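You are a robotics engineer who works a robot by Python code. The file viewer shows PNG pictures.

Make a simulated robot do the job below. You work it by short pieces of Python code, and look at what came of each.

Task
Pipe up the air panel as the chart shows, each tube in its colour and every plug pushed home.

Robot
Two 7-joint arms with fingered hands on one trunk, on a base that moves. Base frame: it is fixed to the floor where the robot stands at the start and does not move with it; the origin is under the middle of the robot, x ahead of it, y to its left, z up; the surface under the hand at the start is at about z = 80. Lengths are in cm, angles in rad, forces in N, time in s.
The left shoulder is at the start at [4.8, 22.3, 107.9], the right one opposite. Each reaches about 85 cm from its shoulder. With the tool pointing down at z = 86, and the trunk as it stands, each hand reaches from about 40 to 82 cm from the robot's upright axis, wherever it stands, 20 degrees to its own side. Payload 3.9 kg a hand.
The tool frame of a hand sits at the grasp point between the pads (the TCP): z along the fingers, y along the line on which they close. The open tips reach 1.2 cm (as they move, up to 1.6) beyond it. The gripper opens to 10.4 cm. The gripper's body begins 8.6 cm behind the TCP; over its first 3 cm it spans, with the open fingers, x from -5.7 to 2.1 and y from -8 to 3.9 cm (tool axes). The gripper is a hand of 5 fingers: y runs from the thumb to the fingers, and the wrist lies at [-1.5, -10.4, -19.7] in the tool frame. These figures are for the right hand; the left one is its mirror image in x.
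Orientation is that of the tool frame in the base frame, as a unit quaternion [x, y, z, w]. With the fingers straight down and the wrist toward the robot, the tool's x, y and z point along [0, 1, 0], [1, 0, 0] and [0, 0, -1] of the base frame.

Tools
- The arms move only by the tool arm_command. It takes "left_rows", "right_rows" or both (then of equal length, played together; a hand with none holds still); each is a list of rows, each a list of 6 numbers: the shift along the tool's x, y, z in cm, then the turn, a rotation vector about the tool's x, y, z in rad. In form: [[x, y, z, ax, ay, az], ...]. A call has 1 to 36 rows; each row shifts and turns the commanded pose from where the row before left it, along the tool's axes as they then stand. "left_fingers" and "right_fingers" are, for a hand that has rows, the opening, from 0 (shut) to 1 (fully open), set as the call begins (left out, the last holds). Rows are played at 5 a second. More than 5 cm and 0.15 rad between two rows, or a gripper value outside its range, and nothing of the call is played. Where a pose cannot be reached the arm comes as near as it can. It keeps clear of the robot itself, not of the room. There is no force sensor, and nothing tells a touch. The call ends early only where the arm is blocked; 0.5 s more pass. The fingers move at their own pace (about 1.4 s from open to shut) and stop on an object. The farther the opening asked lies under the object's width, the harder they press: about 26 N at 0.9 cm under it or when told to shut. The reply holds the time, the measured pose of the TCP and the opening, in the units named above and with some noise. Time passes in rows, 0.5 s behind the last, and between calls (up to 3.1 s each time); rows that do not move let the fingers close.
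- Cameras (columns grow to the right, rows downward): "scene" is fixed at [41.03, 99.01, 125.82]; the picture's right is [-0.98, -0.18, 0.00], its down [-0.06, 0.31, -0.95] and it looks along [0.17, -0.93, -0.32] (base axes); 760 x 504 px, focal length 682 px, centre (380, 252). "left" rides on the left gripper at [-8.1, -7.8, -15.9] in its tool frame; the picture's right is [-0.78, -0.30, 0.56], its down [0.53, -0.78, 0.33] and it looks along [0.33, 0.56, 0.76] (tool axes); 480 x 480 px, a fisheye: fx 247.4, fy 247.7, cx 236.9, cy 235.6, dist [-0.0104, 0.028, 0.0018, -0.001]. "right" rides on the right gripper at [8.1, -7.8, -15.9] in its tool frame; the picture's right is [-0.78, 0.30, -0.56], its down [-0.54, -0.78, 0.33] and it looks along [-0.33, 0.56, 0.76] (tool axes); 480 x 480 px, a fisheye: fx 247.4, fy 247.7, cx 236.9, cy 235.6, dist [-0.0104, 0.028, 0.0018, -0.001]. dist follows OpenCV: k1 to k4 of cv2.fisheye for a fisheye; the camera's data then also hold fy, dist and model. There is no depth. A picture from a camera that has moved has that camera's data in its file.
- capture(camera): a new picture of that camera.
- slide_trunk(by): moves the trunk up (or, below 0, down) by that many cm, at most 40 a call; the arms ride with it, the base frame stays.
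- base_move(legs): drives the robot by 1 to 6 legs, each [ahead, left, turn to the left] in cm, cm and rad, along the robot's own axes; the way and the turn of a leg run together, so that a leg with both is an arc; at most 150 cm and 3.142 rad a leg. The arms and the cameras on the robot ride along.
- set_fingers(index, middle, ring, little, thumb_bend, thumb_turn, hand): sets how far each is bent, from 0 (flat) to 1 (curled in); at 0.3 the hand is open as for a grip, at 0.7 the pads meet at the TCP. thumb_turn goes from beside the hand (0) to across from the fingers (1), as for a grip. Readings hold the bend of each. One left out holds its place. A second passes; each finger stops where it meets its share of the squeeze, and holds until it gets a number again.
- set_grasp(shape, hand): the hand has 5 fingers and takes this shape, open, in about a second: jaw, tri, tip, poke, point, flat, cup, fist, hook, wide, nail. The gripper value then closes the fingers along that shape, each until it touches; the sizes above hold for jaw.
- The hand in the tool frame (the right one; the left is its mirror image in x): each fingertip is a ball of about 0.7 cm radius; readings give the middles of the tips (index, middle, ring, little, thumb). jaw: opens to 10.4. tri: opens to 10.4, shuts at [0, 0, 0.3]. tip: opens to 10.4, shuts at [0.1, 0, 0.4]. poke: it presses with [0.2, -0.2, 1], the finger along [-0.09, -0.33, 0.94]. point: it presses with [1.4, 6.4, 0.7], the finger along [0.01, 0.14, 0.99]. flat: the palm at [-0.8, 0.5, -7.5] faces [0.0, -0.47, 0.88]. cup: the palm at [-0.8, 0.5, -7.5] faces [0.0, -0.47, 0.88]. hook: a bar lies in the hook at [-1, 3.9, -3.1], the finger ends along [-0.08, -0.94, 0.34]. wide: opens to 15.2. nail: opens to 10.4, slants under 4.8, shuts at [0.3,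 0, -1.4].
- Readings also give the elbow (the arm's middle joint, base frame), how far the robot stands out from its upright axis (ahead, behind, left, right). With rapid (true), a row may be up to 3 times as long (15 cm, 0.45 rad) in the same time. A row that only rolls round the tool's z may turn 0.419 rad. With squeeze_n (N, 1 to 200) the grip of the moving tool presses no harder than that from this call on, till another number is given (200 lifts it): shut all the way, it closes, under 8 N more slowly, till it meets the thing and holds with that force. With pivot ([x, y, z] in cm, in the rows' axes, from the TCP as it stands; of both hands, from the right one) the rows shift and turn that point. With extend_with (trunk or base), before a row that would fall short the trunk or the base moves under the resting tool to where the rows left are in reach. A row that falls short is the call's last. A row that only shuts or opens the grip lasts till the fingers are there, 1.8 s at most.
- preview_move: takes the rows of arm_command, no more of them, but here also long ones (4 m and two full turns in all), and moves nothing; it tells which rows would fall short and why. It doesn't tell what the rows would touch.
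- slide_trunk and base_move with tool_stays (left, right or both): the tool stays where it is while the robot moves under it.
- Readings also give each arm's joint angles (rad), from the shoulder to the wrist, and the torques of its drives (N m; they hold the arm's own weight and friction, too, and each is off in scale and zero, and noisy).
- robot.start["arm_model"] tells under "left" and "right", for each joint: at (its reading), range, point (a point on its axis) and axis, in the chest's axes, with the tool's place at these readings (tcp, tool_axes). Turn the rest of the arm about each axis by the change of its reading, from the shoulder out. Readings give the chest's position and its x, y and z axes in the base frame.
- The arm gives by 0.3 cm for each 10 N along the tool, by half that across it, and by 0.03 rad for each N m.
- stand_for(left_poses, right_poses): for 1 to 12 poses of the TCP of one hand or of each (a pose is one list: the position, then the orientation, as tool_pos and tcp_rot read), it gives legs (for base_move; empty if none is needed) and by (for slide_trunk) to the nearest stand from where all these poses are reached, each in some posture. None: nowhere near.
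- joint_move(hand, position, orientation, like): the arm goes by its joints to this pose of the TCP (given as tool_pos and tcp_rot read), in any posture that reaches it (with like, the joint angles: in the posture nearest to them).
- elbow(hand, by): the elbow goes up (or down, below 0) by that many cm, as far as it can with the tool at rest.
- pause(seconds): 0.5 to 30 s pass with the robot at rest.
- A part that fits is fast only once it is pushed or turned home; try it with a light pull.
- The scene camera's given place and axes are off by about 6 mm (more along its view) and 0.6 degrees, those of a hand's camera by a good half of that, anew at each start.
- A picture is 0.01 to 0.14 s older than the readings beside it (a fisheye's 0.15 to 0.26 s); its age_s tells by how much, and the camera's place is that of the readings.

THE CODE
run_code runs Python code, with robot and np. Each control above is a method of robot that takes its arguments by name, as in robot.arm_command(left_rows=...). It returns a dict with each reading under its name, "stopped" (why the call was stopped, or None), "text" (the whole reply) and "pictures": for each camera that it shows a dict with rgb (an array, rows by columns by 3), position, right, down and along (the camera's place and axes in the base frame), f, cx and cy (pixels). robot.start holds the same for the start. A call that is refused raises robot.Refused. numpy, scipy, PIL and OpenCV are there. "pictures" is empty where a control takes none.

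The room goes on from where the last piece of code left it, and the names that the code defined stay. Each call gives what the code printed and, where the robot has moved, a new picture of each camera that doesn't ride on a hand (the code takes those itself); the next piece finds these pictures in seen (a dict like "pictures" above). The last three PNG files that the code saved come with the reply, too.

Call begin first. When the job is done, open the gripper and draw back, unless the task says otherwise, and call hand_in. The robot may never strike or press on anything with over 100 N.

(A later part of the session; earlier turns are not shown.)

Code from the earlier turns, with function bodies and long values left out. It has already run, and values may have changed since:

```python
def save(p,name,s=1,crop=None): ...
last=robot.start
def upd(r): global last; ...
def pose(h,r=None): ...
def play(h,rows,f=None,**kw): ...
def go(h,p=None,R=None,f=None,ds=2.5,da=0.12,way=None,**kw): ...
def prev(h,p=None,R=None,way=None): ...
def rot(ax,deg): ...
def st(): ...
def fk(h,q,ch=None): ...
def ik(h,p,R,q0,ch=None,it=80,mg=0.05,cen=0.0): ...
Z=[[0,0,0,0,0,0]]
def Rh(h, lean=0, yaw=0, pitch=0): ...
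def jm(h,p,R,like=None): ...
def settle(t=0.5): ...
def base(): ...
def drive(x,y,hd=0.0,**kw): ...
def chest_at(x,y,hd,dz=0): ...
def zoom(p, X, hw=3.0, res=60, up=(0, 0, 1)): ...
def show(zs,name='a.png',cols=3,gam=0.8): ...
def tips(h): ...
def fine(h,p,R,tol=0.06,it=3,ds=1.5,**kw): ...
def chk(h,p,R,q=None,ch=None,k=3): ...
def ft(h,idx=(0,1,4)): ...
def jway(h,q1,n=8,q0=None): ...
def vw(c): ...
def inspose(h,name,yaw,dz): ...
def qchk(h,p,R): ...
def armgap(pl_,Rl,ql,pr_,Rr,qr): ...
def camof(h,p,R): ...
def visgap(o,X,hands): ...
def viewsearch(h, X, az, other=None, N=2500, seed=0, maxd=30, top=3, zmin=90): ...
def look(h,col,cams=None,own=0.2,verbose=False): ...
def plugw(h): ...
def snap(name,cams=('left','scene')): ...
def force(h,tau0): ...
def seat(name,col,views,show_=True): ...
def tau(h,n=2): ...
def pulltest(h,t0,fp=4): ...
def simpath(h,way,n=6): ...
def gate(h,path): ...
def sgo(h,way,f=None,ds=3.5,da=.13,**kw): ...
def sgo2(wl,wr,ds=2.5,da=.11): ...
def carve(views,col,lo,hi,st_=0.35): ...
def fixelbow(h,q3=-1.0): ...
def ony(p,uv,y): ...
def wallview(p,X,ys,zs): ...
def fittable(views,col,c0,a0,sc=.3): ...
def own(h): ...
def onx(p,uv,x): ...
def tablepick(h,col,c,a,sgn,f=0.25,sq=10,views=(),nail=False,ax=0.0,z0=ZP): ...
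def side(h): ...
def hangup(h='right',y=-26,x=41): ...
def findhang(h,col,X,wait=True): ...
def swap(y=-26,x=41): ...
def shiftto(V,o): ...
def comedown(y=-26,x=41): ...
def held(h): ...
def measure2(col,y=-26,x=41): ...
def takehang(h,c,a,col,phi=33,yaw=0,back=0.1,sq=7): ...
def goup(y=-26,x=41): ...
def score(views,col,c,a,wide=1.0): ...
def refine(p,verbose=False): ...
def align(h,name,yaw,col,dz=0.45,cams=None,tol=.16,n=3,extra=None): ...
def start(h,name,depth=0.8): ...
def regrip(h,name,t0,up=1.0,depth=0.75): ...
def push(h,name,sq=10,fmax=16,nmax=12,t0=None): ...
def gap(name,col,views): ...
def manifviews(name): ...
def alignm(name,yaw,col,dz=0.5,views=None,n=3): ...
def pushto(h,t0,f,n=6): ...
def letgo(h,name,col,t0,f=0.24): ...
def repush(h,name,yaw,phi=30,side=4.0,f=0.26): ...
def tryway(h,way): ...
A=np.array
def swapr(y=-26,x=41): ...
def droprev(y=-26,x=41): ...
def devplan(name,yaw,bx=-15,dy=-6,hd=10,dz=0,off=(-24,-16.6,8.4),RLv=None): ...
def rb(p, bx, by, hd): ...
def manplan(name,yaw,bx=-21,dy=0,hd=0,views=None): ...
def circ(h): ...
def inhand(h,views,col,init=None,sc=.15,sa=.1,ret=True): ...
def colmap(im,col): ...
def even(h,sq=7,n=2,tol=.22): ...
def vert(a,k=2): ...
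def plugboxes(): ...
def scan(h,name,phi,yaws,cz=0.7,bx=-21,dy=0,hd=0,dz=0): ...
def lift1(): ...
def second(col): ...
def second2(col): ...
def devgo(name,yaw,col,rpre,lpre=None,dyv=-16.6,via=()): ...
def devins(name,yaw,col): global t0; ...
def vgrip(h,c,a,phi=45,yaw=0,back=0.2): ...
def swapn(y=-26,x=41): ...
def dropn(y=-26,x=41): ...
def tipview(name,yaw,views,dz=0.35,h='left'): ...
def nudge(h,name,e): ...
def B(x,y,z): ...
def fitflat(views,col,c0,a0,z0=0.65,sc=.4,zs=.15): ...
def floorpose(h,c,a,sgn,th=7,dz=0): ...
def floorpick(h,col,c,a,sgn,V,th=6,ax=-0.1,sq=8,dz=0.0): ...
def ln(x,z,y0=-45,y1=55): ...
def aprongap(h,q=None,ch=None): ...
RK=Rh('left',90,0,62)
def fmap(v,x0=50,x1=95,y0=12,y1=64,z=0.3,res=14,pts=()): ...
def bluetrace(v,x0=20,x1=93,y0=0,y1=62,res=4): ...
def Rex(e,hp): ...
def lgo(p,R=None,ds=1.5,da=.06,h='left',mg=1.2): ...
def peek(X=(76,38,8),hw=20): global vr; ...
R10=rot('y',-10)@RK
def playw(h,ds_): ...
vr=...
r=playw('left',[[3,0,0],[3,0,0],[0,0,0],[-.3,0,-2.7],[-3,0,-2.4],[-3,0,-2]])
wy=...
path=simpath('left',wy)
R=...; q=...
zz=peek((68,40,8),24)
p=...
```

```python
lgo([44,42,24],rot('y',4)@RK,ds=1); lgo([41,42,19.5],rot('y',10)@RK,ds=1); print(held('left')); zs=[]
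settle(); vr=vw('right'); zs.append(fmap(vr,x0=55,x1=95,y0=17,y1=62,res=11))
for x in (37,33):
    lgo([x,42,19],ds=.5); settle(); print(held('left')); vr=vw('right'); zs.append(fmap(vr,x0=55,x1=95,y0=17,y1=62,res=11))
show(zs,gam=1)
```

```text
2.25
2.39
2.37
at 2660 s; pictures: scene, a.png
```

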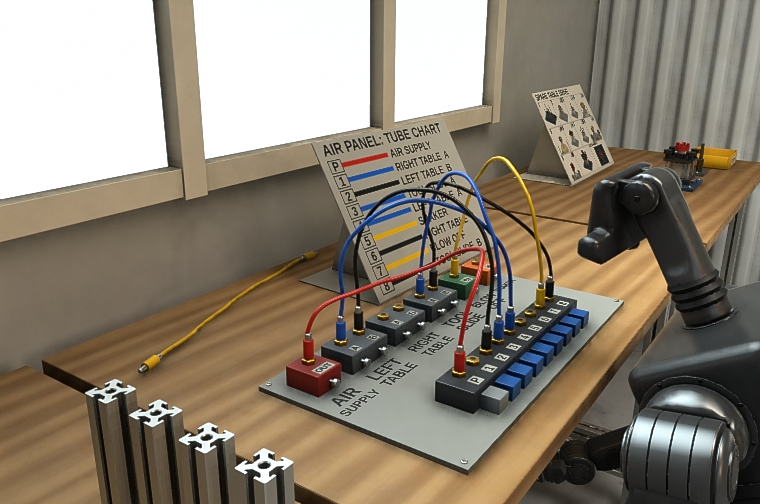

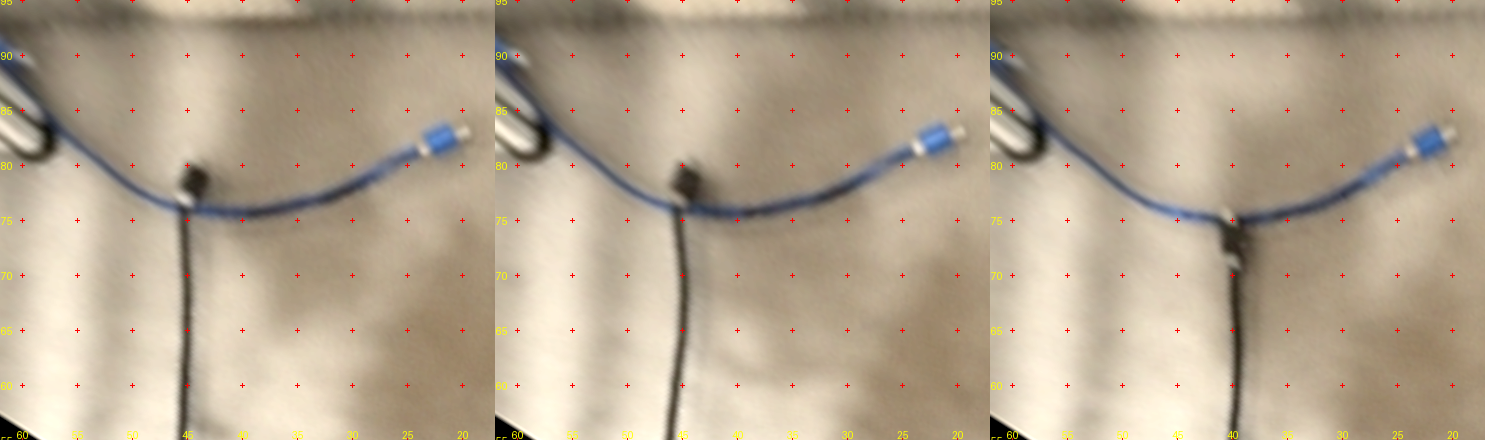

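```python
wy=[(A([33,40,16.]),Rh('left',60,-10,40)),(A([31,36,11.]),Rh('left',30,-25,18)),(A([28,32,4.5]),Rh('left',6,-40,0))]
path=simpath('left',wy)
for p,R,q in path[5::6]: print(p,q,'%.2f'%np.linalg.norm(fk('left',q)[0]-p),aprongap('left',q),[x for x in chk('left',p,R,q,k=40) if x[1] not in ('table','floor','chart')][0])
print(prev('left',way=wy)[:200])
for x in (31,33,35): print(x,prev('left',way=wy+[(A([x,32,5.]),Rh('left',6,-35,5))])[:60])
```

```text
[33. 40. 16.] [ 0.87 -0.03 -0.91  0.08  0.39  1.68  1.43] 28.00 6.2 (1.7, 'legL', 'flange')
[31. 36. 11.] [ 0.77  0.24 -1.14  0.08  0.16  1.02  0.98] 0.70 7.0 (-1.6, 'legL', 'wrist')
[28.  32.   4.5] [ 0.81  0.09 -1.26  0.08  0.01  0.53  0.66] 1.68 6.9 (7.6, 'legL', 'wrist')
left hand would fall short: row 1, 2 (row 1: joint 4 at its end (1 is at the shoulder); short by 2.5 cm and 0.506 rad; another posture of the arm reaches the last pose; with extend_with the robot look
31 left hand would fall short: row 1, 2 (row 1: joint 4 at its 
33 left hand would fall short: row 1, 2 (row 1: joint 4 at its 
35 left hand would fall short: row 1, 2 (row 1: joint 4 at its
at 2660 s; pictures: scene
```

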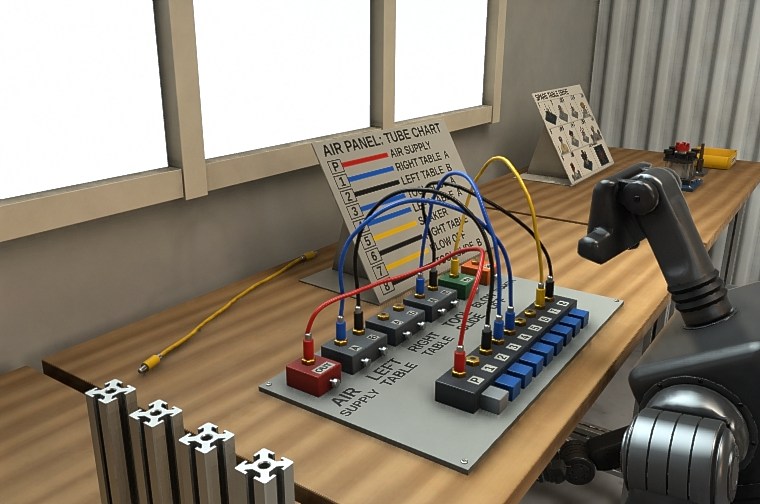

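```python
WV=A([1.4,-10.75,-19.96])
def atw(W,R): return (A(W,float)-R@WV,R)
p,R=pose('left'); print(p+R@WV,fk('left',A(last['left_joint angles']))[2][1])
wy=[atw([13,41,25],Rh('left',80,5,42)),atw([16,41,27],Rh('left',58,0,25)),atw([20,41,27],Rh('left',32,-18,10)),atw([23,41,25],Rh('left',6,-40,0))]
path=simpath('left',wy)
for p,R,q in path[5::6]: print(p,R[:,0],q,'%.2f'%np.linalg.norm(fk('left',q)[0]-p),aprongap('left',q),[x for x in chk('left',p,R,q,k=40) if x[1] not in ('table','floor','chart')][0])
print(prev('left',way=wy)[:200])
```

```text
[10.59 41.67 21.52] [ 5.24 38.56 82.67]
[34.94 35.12 25.05] [-0.02  0.17 -0.98] [ 0.32  0.3  -0.6   0.91  0.65  1.01  1.17] 0.00 8.0 (9.4, 'legL', 'palm')
[34.18 28.77 21.01] [-0.    0.53 -0.85] [ 0.37  0.38 -0.72  1.02  0.49  0.67  0.93] 0.00 8.0 (9.1, 'legL', 'wrist')
[30.08 26.56 12.66] [ 0.26  0.81 -0.53] [ 0.57  0.43 -1.02  0.95  0.24  0.33  0.85] 0.00 7.6 (6.8, 'legL', 'fa2')
[29.   31.43  5.3 ] [ 0.64  0.76 -0.1 ] [ 0.74  0.35 -1.25  0.68  0.01  0.18  0.68] 0.00 7.1 (5.1, 'legL', 'elbow')
every row is in reach
left fingertips at the last pose, as now bent (base frame): [[39.7, 15.2, 6.6], [40.7, 17.1, 11.0], [42.1, 18.0, 11.6], [43.2, 18.5, 12.0], [38.7, 17.4, 6.8]]
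at 2660 s; pictures: scene
```

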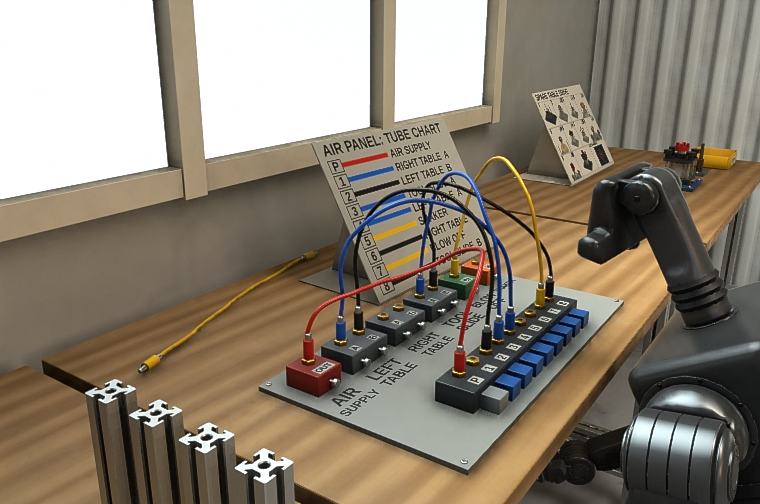

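```python
wy=[atw([15,42,25.5],Rh('left',80,5,42)),atw([20,43,27],Rh('left',58,0,25)),atw([24,43,27.5],Rh('left',32,-18,10)),atw([25,42,25],Rh('left',6,-40,0))]
for w in wy: print(lgo(*w,ds=1.2,da=.07),held('left'),pose('left')[0],A(last['left_joint angles']))
settle(); zz=peek((68,40,8),24); show([zz,fmap(vr,y0=12,y1=64,x0=43,x1=95)],gam=1); save(vw('left'),'b.png',1.5)
```

```text
(8.0, None) 2.37 [36.75 36.23 25.62] [ 0.34  0.33 -0.58  0.93  0.65  0.97  1.2 ]
(7.8, None) 2.37 [38.14 30.65 20.86] [ 0.47  0.4  -0.73  0.95  0.46  0.65  1.02]
(7.3, None) 2.37 [34.1  28.67 13.2 ] [ 0.68  0.47 -1.09  0.9   0.19  0.34  1.  ]
(6.9, None) 2.43 [30.99 32.37  5.38] [ 0.8   0.34 -1.3   0.62 -0.06  0.23  0.79]
at 2669 s; pictures: scene, a.png, b.png
```

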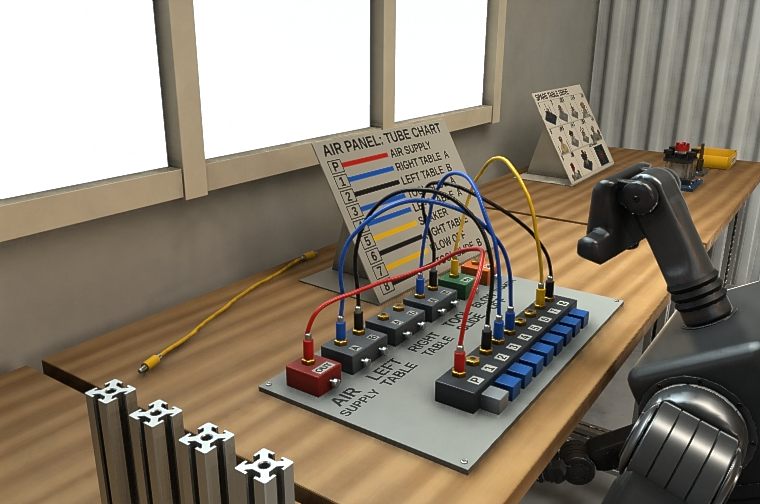

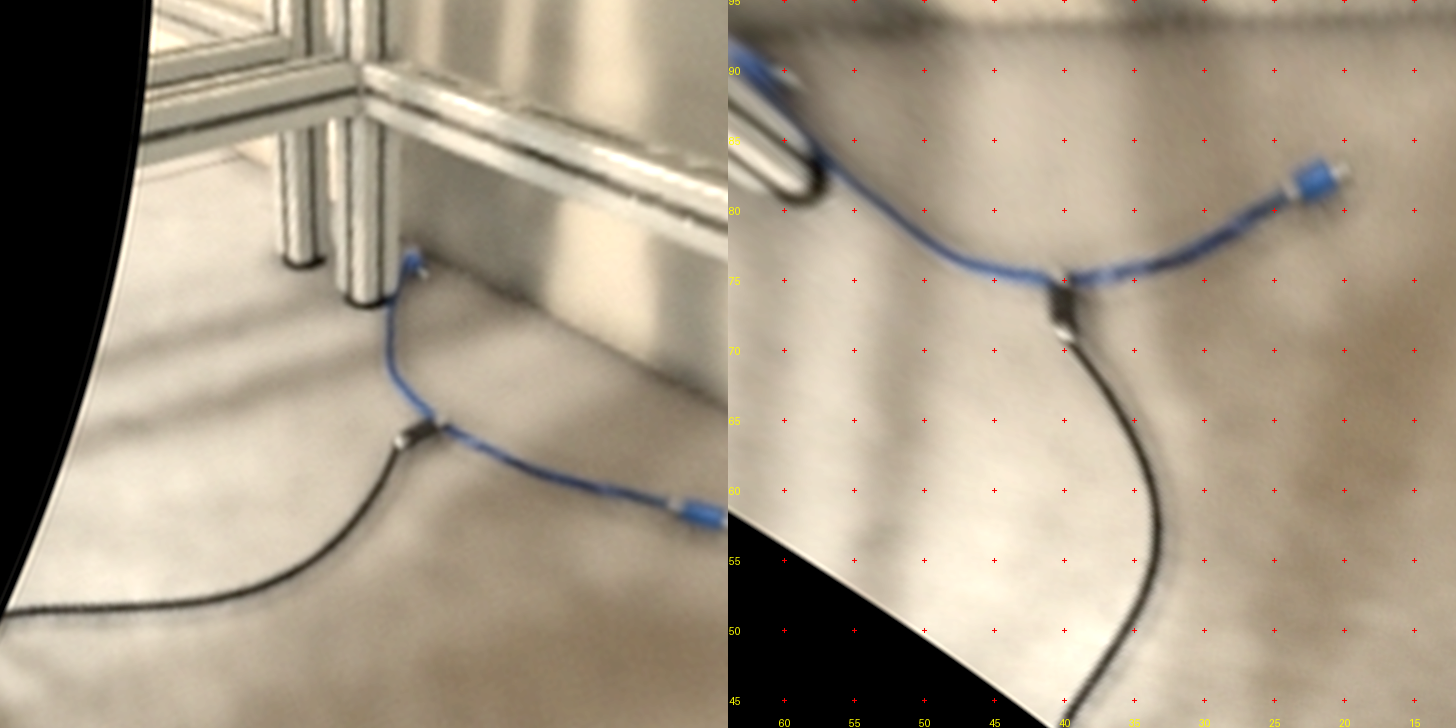

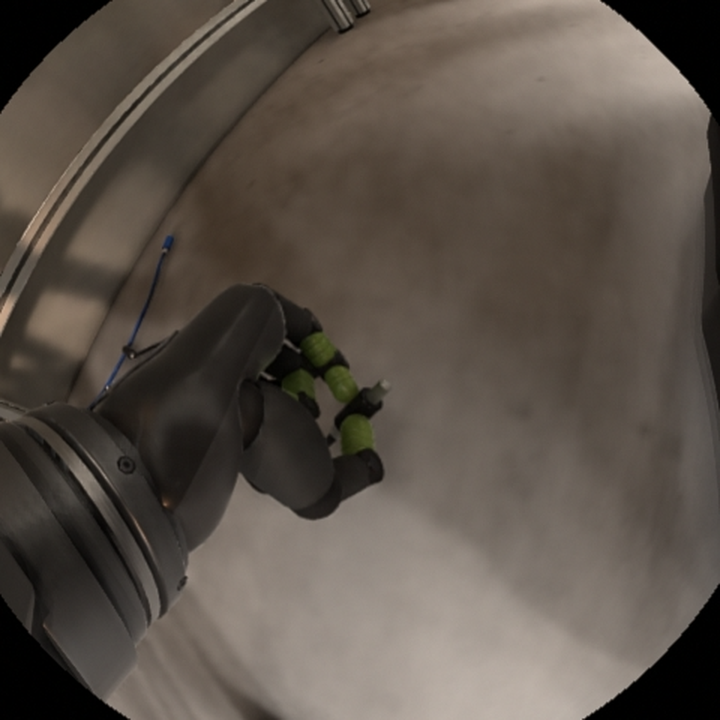

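```python
p,R=pose('left'); X=tips('left')[[0,4]].mean(0); v=vw('left')
z1=zoom(v,X,3.2,60,up=R[:,1]); 
lgo([40,4,22],Rh('right',30,55,25),h='right',ds=2.5,da=.1); settle(); v2=vw('right'); z2=zoom(v2,X,4.8,40)
for z in (z1,z2):
    im=z['rgb'].astype(np.float32); z['rgb']=(255*(im/np.percentile(im,99.5))**.7).clip(0,255).astype(np.uint8)
show([z1,z2],gam=1); print(ft('left'))
```

```text
[-0.25  1.05 -1.4   0.9  -0.33 -5.81 -0.28 -1.38 -1.49]
at 2672 s; pictures: scene, a.png
```

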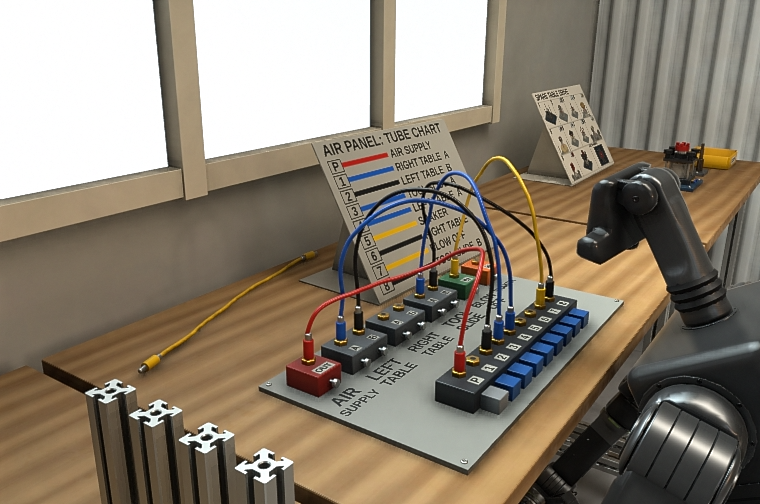

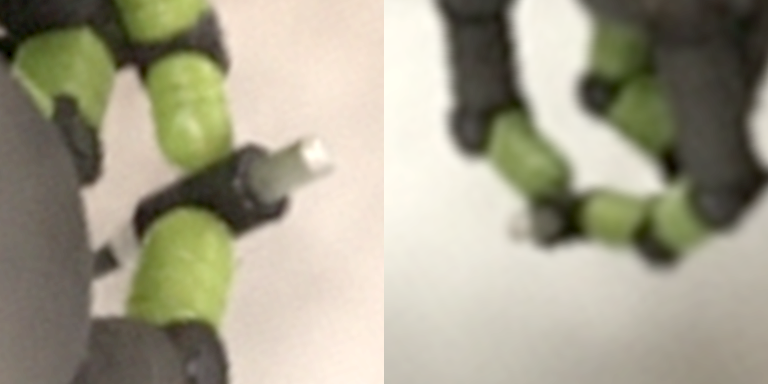

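```python
lgo([47,-4,31],Rh('right',30,15,32),h='right',ds=2.5,da=.1)
LOW=[atw([22,42,27.5],Rh('left',80,5,42)),atw([23,43,28.5],Rh('left',58,0,25)),atw([25,43,28],Rh('left',32,-18,10)),atw([25,42,25],Rh('left',6,-40,0))]
def upagain(x=69.5,y=36):
    for w in LOW[2::-1]: lgo(*w,ds=1.5,da=.08); held('left')
    lgo([52,39,35],R10,ds=1.5,da=.08); lgo([61,38,45],R10,ds=1.5); lgo([x-2,y,52],R10,ds=1.0); lgo([x,y,54.3],R10,ds=.4); print(held('left'))
def cast(amp=3.0):
    p,R=pose('left'); q,n=ik('left',p+[2*amp,0,-2.6],R,last['left_joint angles']); assert aprongap('left',q)>1.2
    r=playw('left',[[amp,0,0],[amp,0,0],[0,0,0],[-.3,0,-2.7],[-3,0,-2.4],[-3,0,-2]]); settle(2); print(r.get('stopped'),pose('left')[0],held('left'))
upagain(); settle(14); cast()
zz=peek(); show([zz,fmap(vr,y0=12,y1=64,x0=43,x1=95)],gam=1)
```

```text
Traceback (most recent call last):
  File "code215", line 9, in <module>
    upagain(); settle(14); cast()
    ~~~~~~~^^
  File "code215", line 5, in upagain
    lgo([52,39,35],R10,ds=1.5,da=.08); lgo([61,38,45],R10,ds=1.5); lgo([x-2,y,52],R10,ds=1.0); lgo([x,y,54.3],R10,ds=.4); print(held('left'))
                                                                                                                                ~~~~^^^^^^^^
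  File "code90", line 4, in held
    if d<1.6: raise RuntimeError('%s may have lost its plug: %s'%(h,ft(h)))
              ^^^^^^^^^^^^^^^^^^^^^^^^^^^^^^^^^^^^^^^^^^^^^^^^^^^^^^^^^^^^^
RuntimeError: left may have lost its plug: [-0.43  0.31 -1.42  0.78 -0.19 -5.84 -0.23 -0.68 -1.47]
at 2690 s; pictures: scene
```

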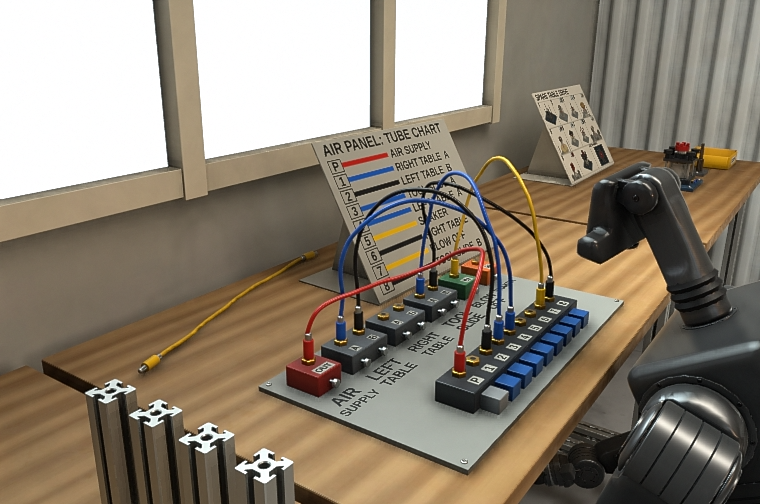

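```python
play('left',Z,0.3); lgo([52,38,42],rot('y',30)@RK,ds=3,da=.12); settle(); vr=vw('right'); vl=vw('left'); save(vr,'a.png',1.5); save(vl,'b.png',1.5)
show([fmap(v,x0=20,x1=95,y0=5,y1=65,res=10) for v in (vr,vl)],'c.png',gam=1)
```

```text
at 2695 s; pictures: scene, a.png, b.png, c.png
```

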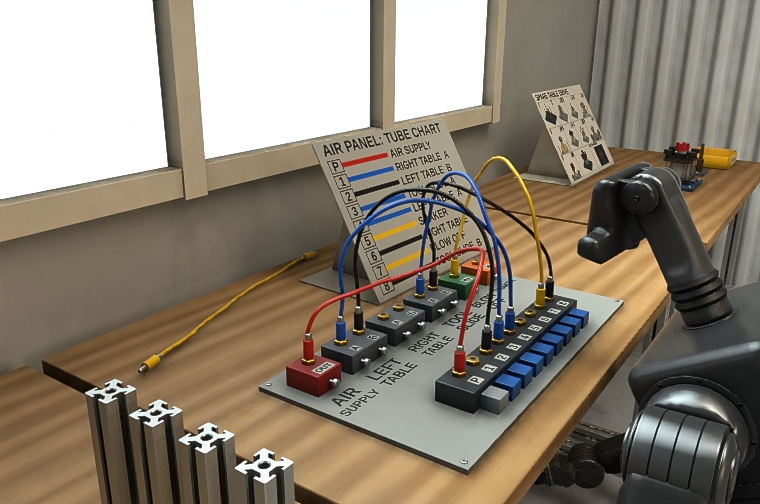

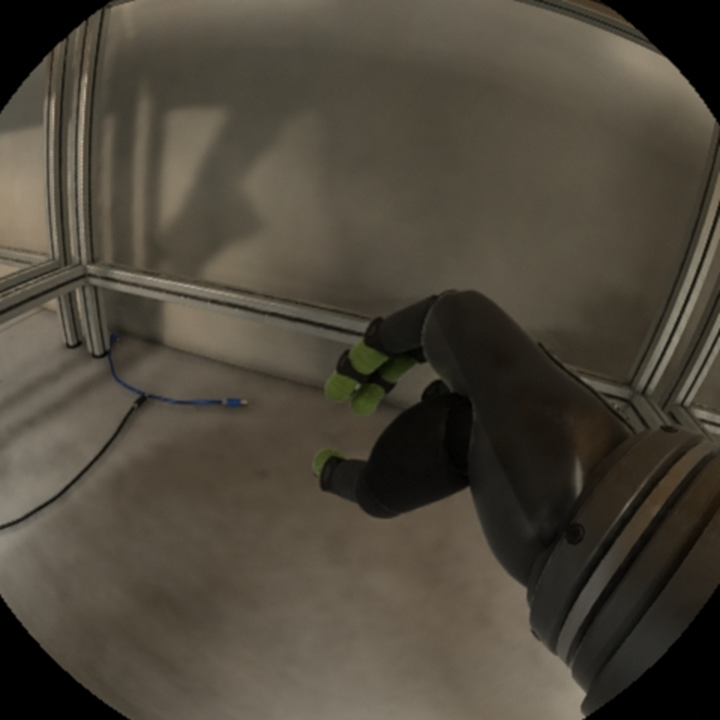

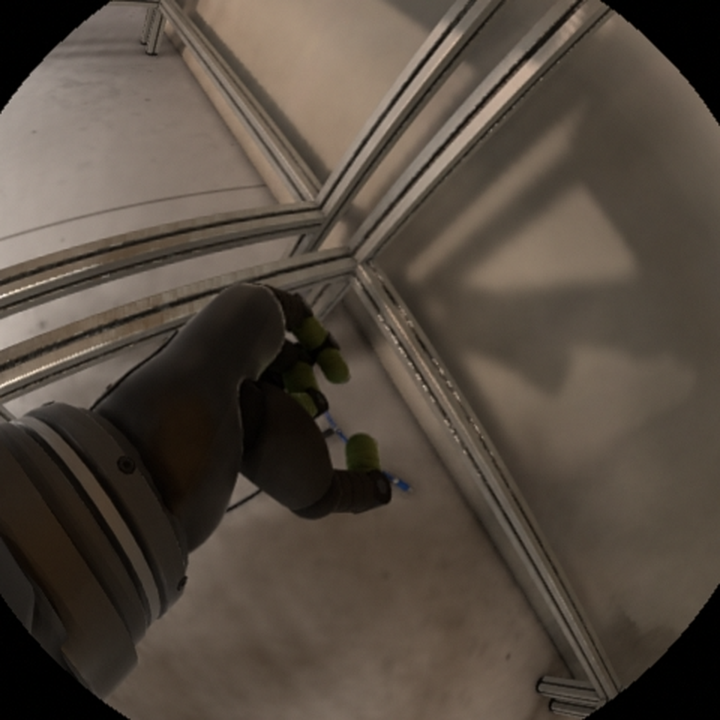

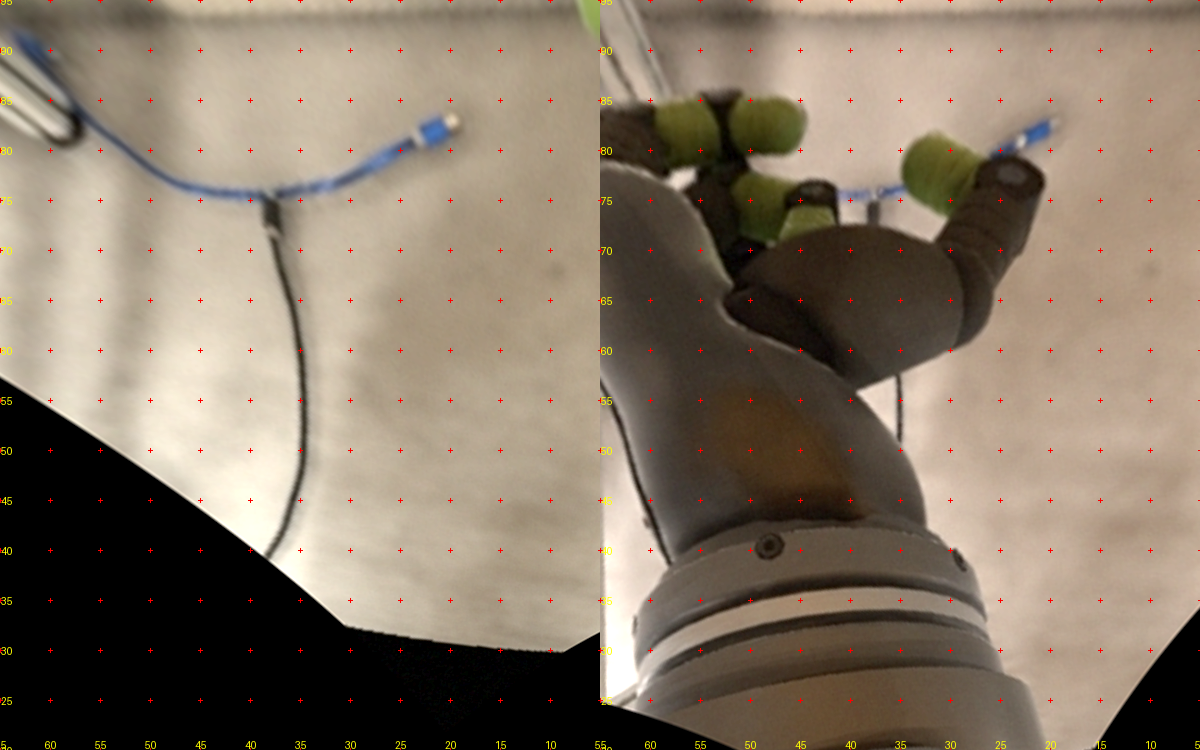

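```python
lgo([40,4,24],Rh('right',30,60,22),h='right',ds=2.5,da=.12)
lgo([38,33,22],Rh('left',25,20,10),ds=2.5,da=.12); settle(); vr=vw('right'); vl=vw('left'); save(vr,'a.png',1.5); save(vl,'b.png',1.5)
show([fmap(v,x0=15,x1=75,y0=15,y1=65,res=12) for v in (vr,vl)],'c.png',gam=1)
```

```text
Traceback (most recent call last):
  File "code217", line 1, in <module>
    lgo([40,4,24],Rh('right',30,60,22),h='right',ds=2.5,da=.12)
    ~~~^^^^^^^^^^^^^^^^^^^^^^^^^^^^^^^^^^^^^^^^^^^^^^^^^^^^^^^^
  File "code201", line 5, in lgo
    if g<mg or 'every' not in tx or w[0]<1.5 or gp[0]<1.5: raise RuntimeError('%s %s %s %s'%(g,w,gp,tx[:200]))
                                                           ^^^^^^^^^^^^^^^^^^^^^^^^^^^^^^^^^^^^^^^^^^^^^^^^^^^
RuntimeError: 1.1 (7.9, 'plate', 'upper') (34.0, 'tIP', 'iPIP') every row is in reach
right fingertips at the last pose, as now bent (base frame): [[39.4, -11.9, 24.7], [40.3, -13.1, 23.9], [38.5, -18.8, 26.9], [38.9, -20.0, 26.8], [36.3, -14.1, 23.0]]
at 2695 s; pictures: scene
```

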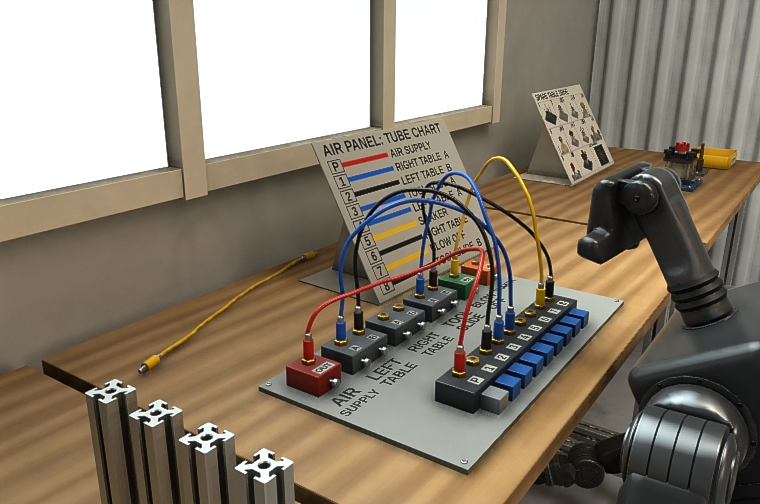

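```python
lgo([38,31,24],Rh('left',22,25,12),ds=2.5,da=.12); settle(); vl=vw('left'); save(vl,'b.png',1.5); print(A(last['left_joint angles']),A(last['right_joint angles']))
show([fmap(v,x0=15,x1=75,y0=15,y1=65,res=12) for v in (vl,)],'c.png',gam=1)
```

```text
[ 0.46  0.51 -0.92  1.6   2.35  0.87 -1.05] [ 0.52  0.68 -0.65  1.44  0.62  0.19  0.53]
at 2698 s; pictures: scene, b.png, c.png
```

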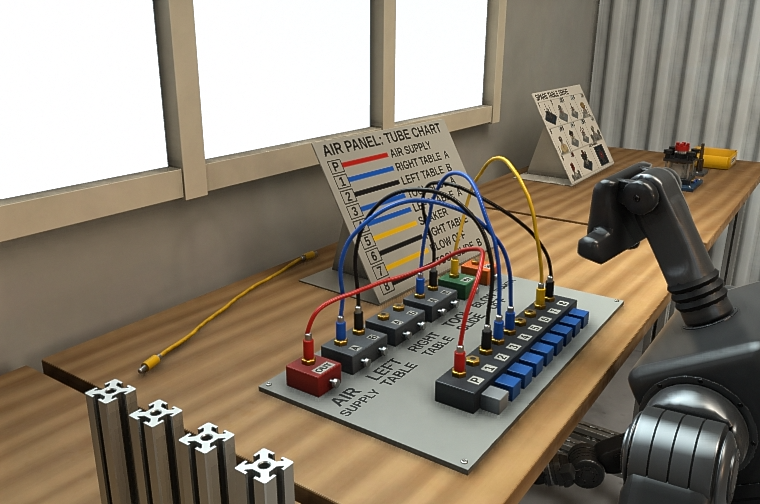

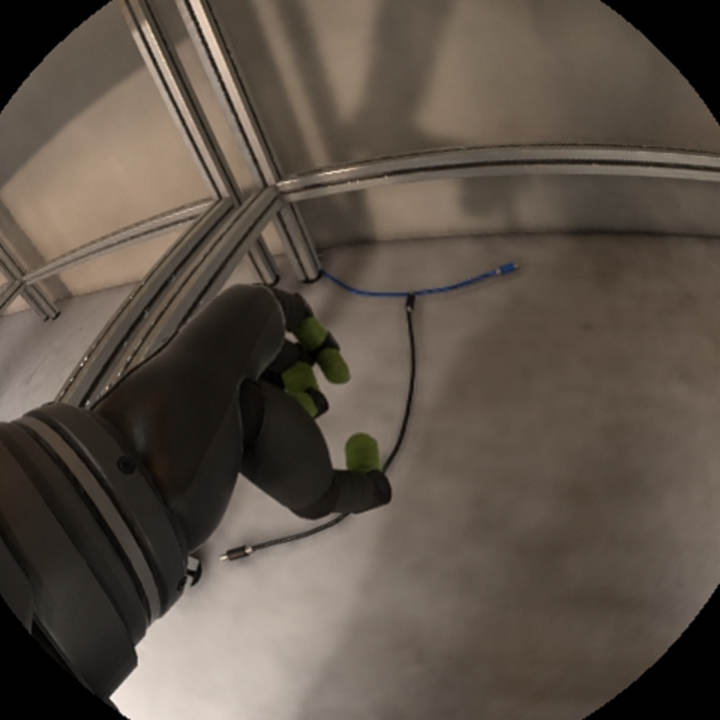

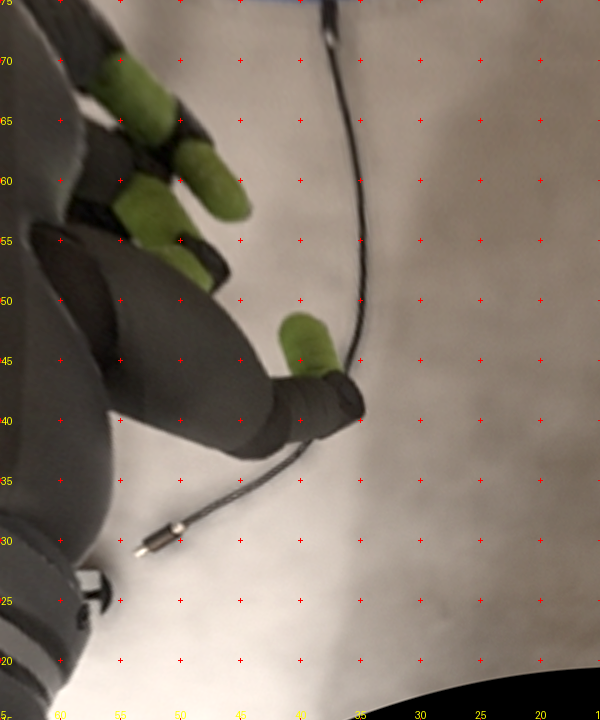

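```python
zs=[]
def hview(h='left'):
    p,R=pose(h); z=zoom(vw(h),p+R@[0,1,-4.5],6,32,up=R[:,1]); im=z['rgb'].astype(np.float32); z['rgb']=(255*(im/np.percentile(im,99.5))**.55).clip(0,255).astype(np.uint8); return z
upd(robot.set_grasp(shape='hook',hand='left')); print('hook open',A(last['left_fingertips']).round(1).tolist(),last['left_width']); zs.append(hview())
for f in (.5,0.0):
    play('left',Z,f,squeeze_n=15); settle(); print('hook',f,A(last['left_fingertips']).round(1).tolist(),last['left_width']); zs.append(hview())
print({k:v for k,v in last.items() if 'bend' in k and 'left' in k})
upd(robot.set_grasp(shape='fist',hand='left')); print('fist',A(last['left_fingertips']).round(1).tolist()); zs.append(hview())
print({k:v for k,v in last.items() if 'bend' in k and 'left' in k})
upd(robot.set_fingers(index=1.,middle=1.,ring=1.,little=1.,thumb_bend=0.1,thumb_turn=0.1,hand='left')); settle(); print('curl',A(last['left_fingertips']).round(1).tolist()); zs.append(hview())
show(zs,cols=3,gam=1)
```

```text
hook open [[-0.8, 3.3, -1.7], [1.1, 3.8, -1.1], [2.8, 3.3, -1.4], [4.8, 2.4, -2.9], [-4.9, 4.9, -4.3]] 4.01
hook 0.5 [[-0.7, 1.1, -3.2], [1.0, 1.1, -2.9], [2.8, 0.8, -3.3], [4.4, 0.4, -4.6], [-5.0, 4.8, -4.2]] 1.98
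hook 0.0 [[-0.7, 0.4, -5.5], [1.0, 0.4, -5.4], [2.8, 0.0, -5.4], [4.4, -0.1, -6.2], [-3.9, 5.4, -4.4]] 0.12
{'left_bend': [0.97, 0.97, 0.94, 0.95, 0.82, 0.13]}
fist [[-0.6, -0.6, -5.4], [1.0, -0.7, -5.2], [2.5, -1.1, -5.6], [3.9, -1.1, -6.0], [-2.0, 2.1, -1.9]]
{'left_bend': [0.97, 0.97, 0.96, 0.96, 0.91, 0.64]}
curl [[-0.6, -0.6, -5.8], [1.0, -0.7, -5.6], [2.5, -0.8, -6.2], [3.7, -0.9, -6.8], [-6.2, -6.8, -1.9]]
at 2707 s; pictures: scene, a.png
```

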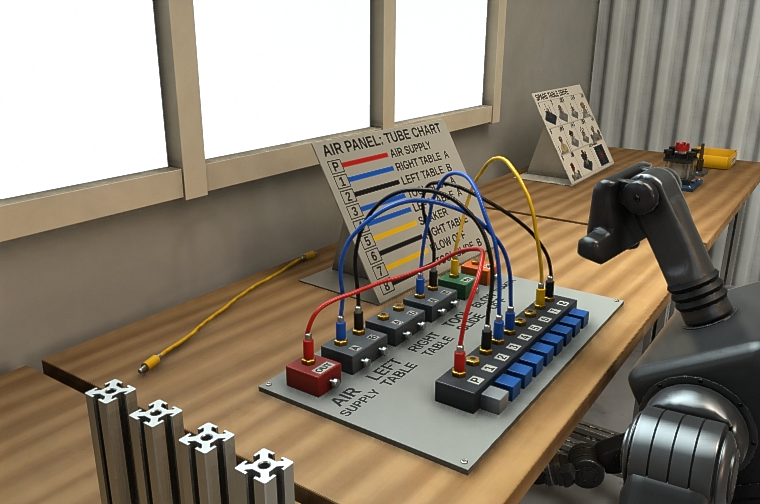

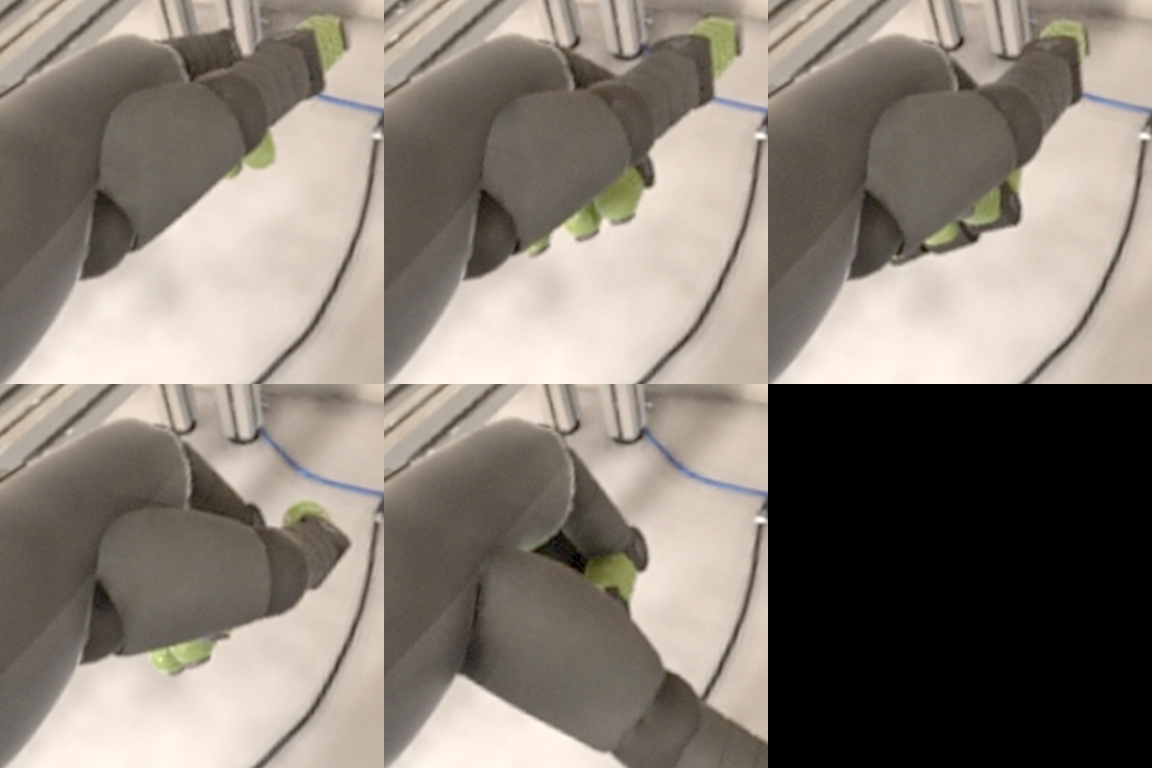

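```python
upd(robot.set_grasp(shape='jaw',hand='left')); play('left',Z,0.6,squeeze_n=8); settle(); T=A(last['left_fingertips']); print(T)
def rakepose(h,X,yaw,pitch=-15,z=0.72):
    T=A(last[h+'_fingertips']); R=Rh(h,0,yaw,pitch); W=T@R.T; low=W[:3,2].min()
    return A([X[0],X[1],z])-np.r_[W[1,:2],low],R
p,R=rakepose('left',(36.6,46),30); print(p,(T@R.T+p).round(1),p+R@WV)
print(lgo(p+[0,0,8],R,ds=2,da=.1)); print(lgo(p+[0,0,2],R,ds=1.5),A(last['left_joint angles'])); settle(); vl=vw('left'); save(vl,'b.png',1.5)
show([fmap(vl,x0=15,x1=55,y0=25,y1=65,res=12,pts=tips('left')[:3])],gam=1)
```

```text
[[-0.58  3.75  0.41]
 [ 1.15  3.91  0.39]
 [ 2.68  3.94 -0.02]
 [ 4.17  4.2  -1.26]
 [-0.01 -3.87  0.35]]
[33.99 43.17  2.11] [[37.3 44.4  0.7]
 [36.6 46.   0.7]
 [36.  47.4  1.1]
 [35.7 49.   2.2]
 [30.7 41.2  2.8]] [28.77 41.77 24.17]
Traceback (most recent call last):
  File "code220", line 6, in <module>
    print(lgo(p+[0,0,8],R,ds=2,da=.1)); print(lgo(p+[0,0,2],R,ds=1.5),A(last['left_joint angles'])); settle(); vl=vw('left'); save(vl,'b.png',1.5)
          ~~~^^^^^^^^^^^^^^^^^^^^^^^^
  File "code201", line 5, in lgo
    if g<mg or 'every' not in tx or w[0]<1.5 or gp[0]<1.5: raise RuntimeError('%s %s %s %s'%(g,w,gp,tx[:200]))
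                                                           ^^^^^^^^^^^^^^^^^^^^^^^^^^^^^^^^^^^^^^^^^^^^^^^^^^^
RuntimeError: 7.6 (4.7, 'sideL', 'lMCP') (27.1, 'cam', 'cam') left hand would fall short: row 1 (row 1: joint 5 at its end (1 is at the shoulder); short by 5.8 cm and 0.192 rad; another posture of the arm reaches the last pose; with extend_with the robot looks f
at 2710 s; pictures: scene
```

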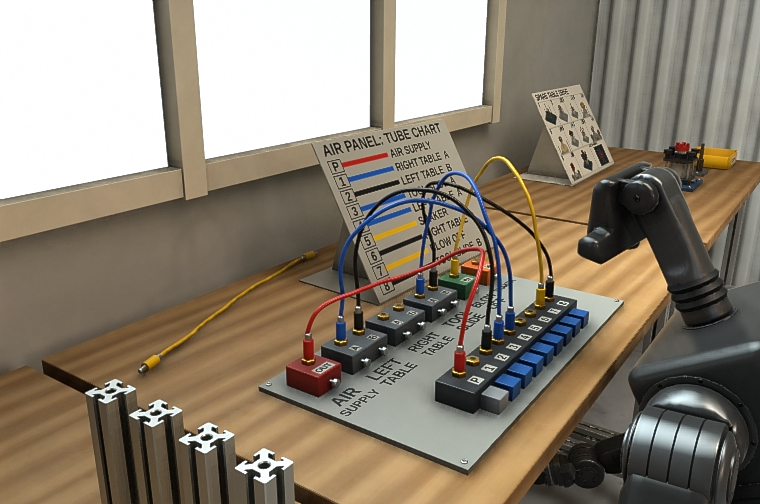

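```python
def ljway(h,q1,n=8,ds=2,da=.1,run=True):
    w=jway(h,q1,n); path=simpath(h,w,n=2); g=min(aprongap(h,q) for _,_,q in path); tx=prev(h,way=w)
    ww=min(min(x for x in chk(h,pp,RR,q,k=40) if x[1] not in ('table','chart')) for pp,RR,q in path)
    o='left' if h=='right' else 'right'; O=(*pose(o),np.array(last[o+'_joint angles'])); gp=min((armgap(*x,*O) if h=='left' else armgap(*O,*x)) for x in path)
    print(g,ww,gp,tx[:60].replace('\n',' '),path[-1][2])
    if g<1.2 or 'every' not in tx or ww[0]<1.5 or gp[0]<1.5: raise RuntimeError('not moved')
    if run: go(h,way=w,ds=ds,da=da); print(A(last[h+'_joint angles']))
for q0 in (A([.5,.2,-.3,.9,.5,.4,.5]),A([.5,.1,0,.9,0,-.3,.5])):
    q1,n=ik('left',p+[0,-3,10],R,q0); print(q1,n)
    q2,n=ik('left',p,R,q1); print('  ',q2,n)
```

```text
[ 0.49 -0.3   0.51  1.2  -0.36 -0.65  0.18] 9.006627476884584e-06
   [ 0.87  0.01  0.67  0.13 -1.46 -0.13  1.26] 0.012115493220825882
[ 0.42 -0.11  0.18  1.2  -0.31 -0.72  0.5 ] 0.0003750787163891599
   [ 0.86  0.04  0.29  0.13 -1.12 -0.16  1.31] 0.012109283111268668
at 2710 s; pictures: none, as the robot has not moved
```

```python
def unwind(h,j5=-.3,j6=-.6):
    q=A(last[h+'_joint angles']); q[5]=.4*np.sign(q[5]); ljway(h,q.copy(),3)
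    q=A(last[h+'_joint angles']); q[6]+=q[4]-j5; q[4]=j5; ljway(h,q.copy(),14,da=.14)
    q=A(last[h+'_joint angles']); q[5]=j6; ljway(h,q.copy(),6)
unwind('left'); st()
```

```text
7.7 (8.0, 'legL', 'fa1') (24.2, 'cam', 'cam') every row is in reach left fingertips at the last pose, as n [ 0.51  0.54 -1.    1.6   2.31  0.44 -0.96]
[ 0.51  0.54 -1.    1.61  2.32  0.45 -0.96]
6.1 (-0.5, 'legL', 'elbow') (13.7, 'iDIP', 'cam') every row is in reach left fingertips at the last pose, as n [ 0.92  0.63 -1.6   1.61  0.76  0.54  0.85]
Traceback (most recent call last):
  File "code222", line 5, in <module>
    unwind('left'); st()
    ~~~~~~^^^^^^^^
  File "code222", line 3, in unwind
    q=A(last[h+'_joint angles']); q[6]+=q[4]-j5; q[4]=j5; ljway(h,q.copy(),14,da=.14)
                                                          ~~~~~^^^^^^^^^^^^^^^^^^^^^^
  File "code221", line 6, in ljway
    if g<1.2 or 'every' not in tx or ww[0]<1.5 or gp[0]<1.5: raise RuntimeError('not moved')
                                                             ^^^^^^^^^^^^^^^^^^^^^^^^^^^^^^^
RuntimeError: not moved
at 2712 s; pictures: scene
```

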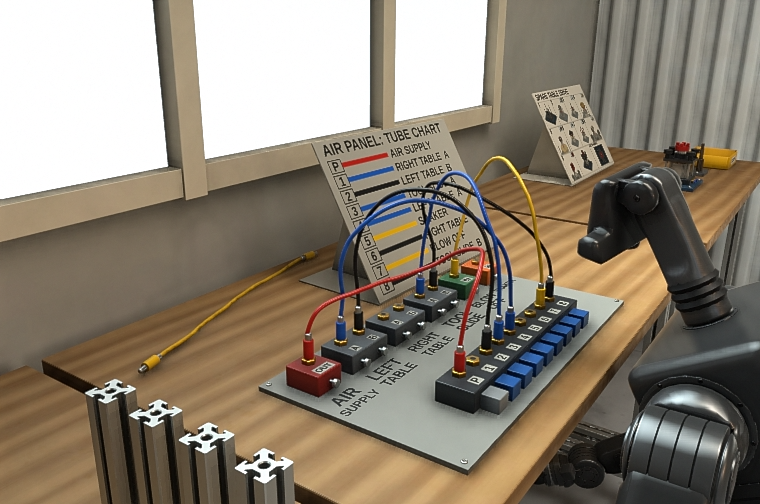

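```python
drive(-50,16,0)
ch=chest_at(-8,19,0); qh,n=ik('left',p+[0,-2,8],R,A([.5,.1,0,.9,0,-.3,.5]),ch=ch); qf,n2=ik('left',p,R,qh,ch=ch); print(qh,qf,n2)
p1,R1=fk('left',qh)[:2]; r=jm('left',p1,R1,like=qh); print(r.get('stopped')); st()
```

```text
[ 0.41 -0.16  0.23  1.14 -0.38 -0.64  0.52] [ 0.72 -0.06  0.41  0.4  -0.85 -0.23  0.91] 0.00038103136502350984
None
left [-8.07 38.85 10.16] x [-0.51  0.86  0.  ] y [ 0.83  0.49 -0.26] z [-0.23 -0.13 -0.97] w 6.17 q [ 0.41  0.1  -0.2   1.15 -0.28 -0.73  0.93] elb [-37.29  41.2   49.76]
right [ 6.81 -3.8  31.  ] x [-0.23  0.84  0.5 ] y [ 0.89 -0.03  0.46] z [ 0.4   0.55 -0.74] w 2.68 q [ 0.52  0.68 -0.64  1.44  0.62  0.19  0.53] elb [-33.68 -25.68  56.7 ]
base [-49.78  16.35] 0.5 trunk [-0.1, 39.1] t 2718.6
at 2719 s; pictures: scene
```

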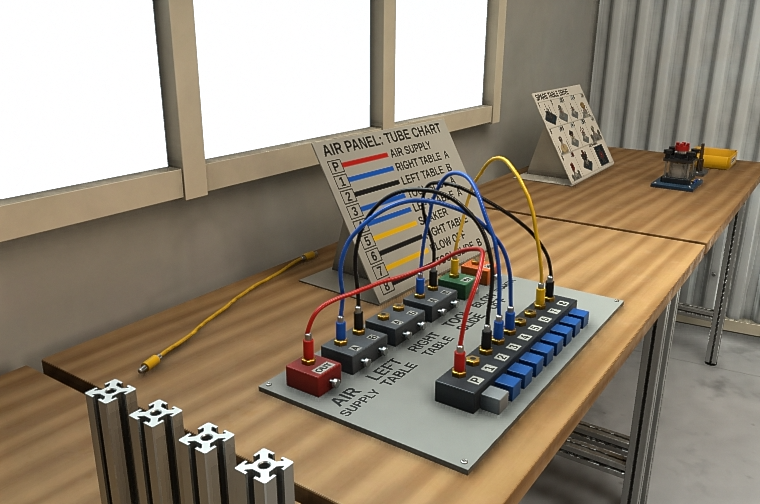

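```python
drive(-50,18.5,0); r=drive(-8.5,18.5,0); print(r.get('stopped'),base(),aprongap('left'),aprongap('right'))
p,R=rakepose('left',(36.6,46),30)
print(lgo(p+[0,0,6],R,ds=2,da=.1)); print(lgo(p+[0,0,2],R,ds=1.5),A(last['left_joint angles'])); settle(); vl=vw('left'); save(vl,'b.png',1.5)
show([fmap(vl,x0=15,x1=55,y0=25,y1=65,res=12,pts=tips('left')[:3])],gam=1); print(prev('left',p,R)[:50])
```

```text
None [-7.99 17.87  0.01] 6.1 5.5
(5.9, None)
(5.5, None) [ 0.59  0.1  -0.23  0.68 -0.36 -0.44  1.06]
every row is in reach
left fingertips at the last
at 2725 s; pictures: scene, b.png, a.png
```

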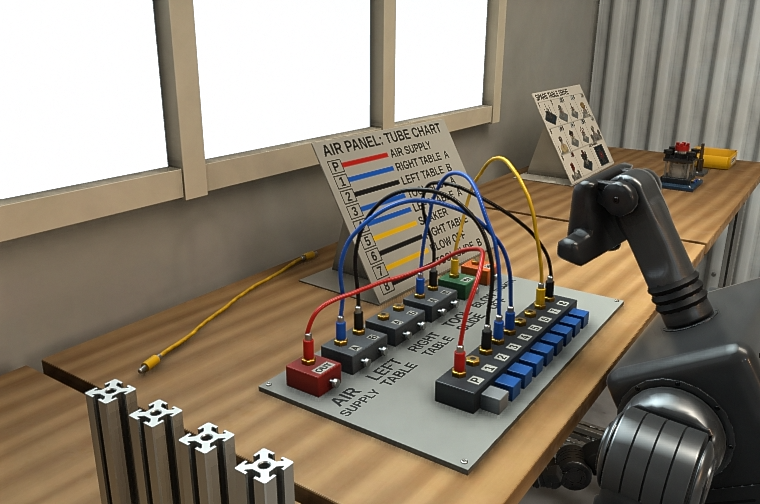

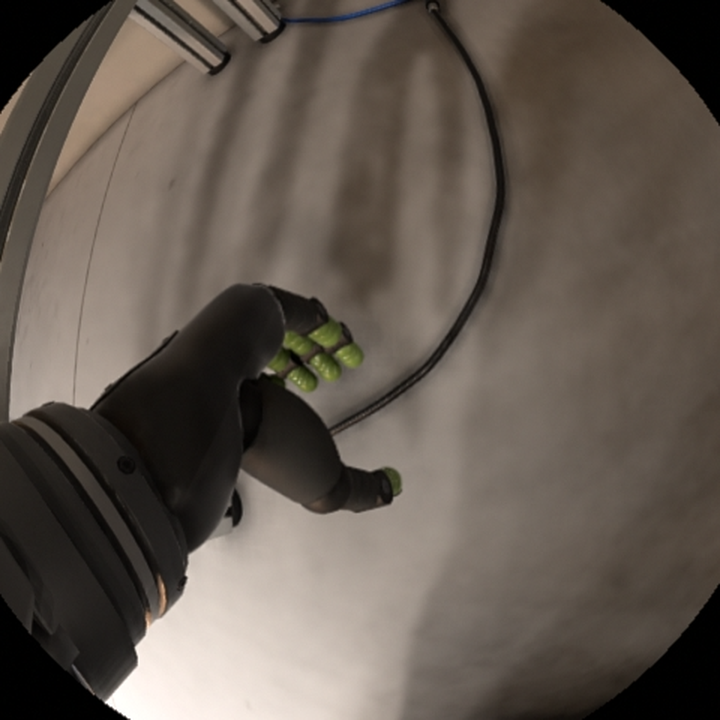

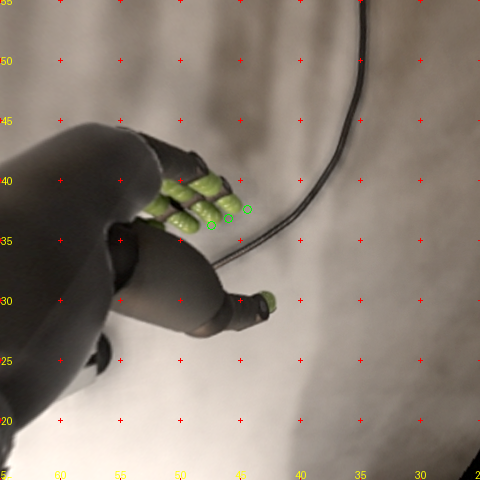

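```python
fine('left',p+[0,0,.8],R,tol=.1,it=2); r=go('left',p+[0,0,-.05],R,ds=.3); settle(); print(tips('left')[:3],r.get('stopped'))
r=go('left',p+[-11,-3,-.05],R,ds=1.0); settle(); print(tips('left')[:3],r.get('stopped'),A(last['left_joint angles']))
vl=vw('left'); save(vl,'b.png',1.5); show([fmap(vl,x0=5,x1=65,y0=15,y1=65,res=11,pts=tips('left')[:3])],gam=1)
```

```text
[[37.46 44.43  0.86]
 [36.73 46.01  0.84]
 [36.08 47.4   1.23]] None
[[26.55 41.68  0.77]
 [25.8  43.28  0.75]
 [25.15 44.67  1.14]] None [ 0.34  0.03 -0.13  0.79 -0.71 -0.36  1.3 ]
at 2733 s; pictures: scene, b.png, a.png
```

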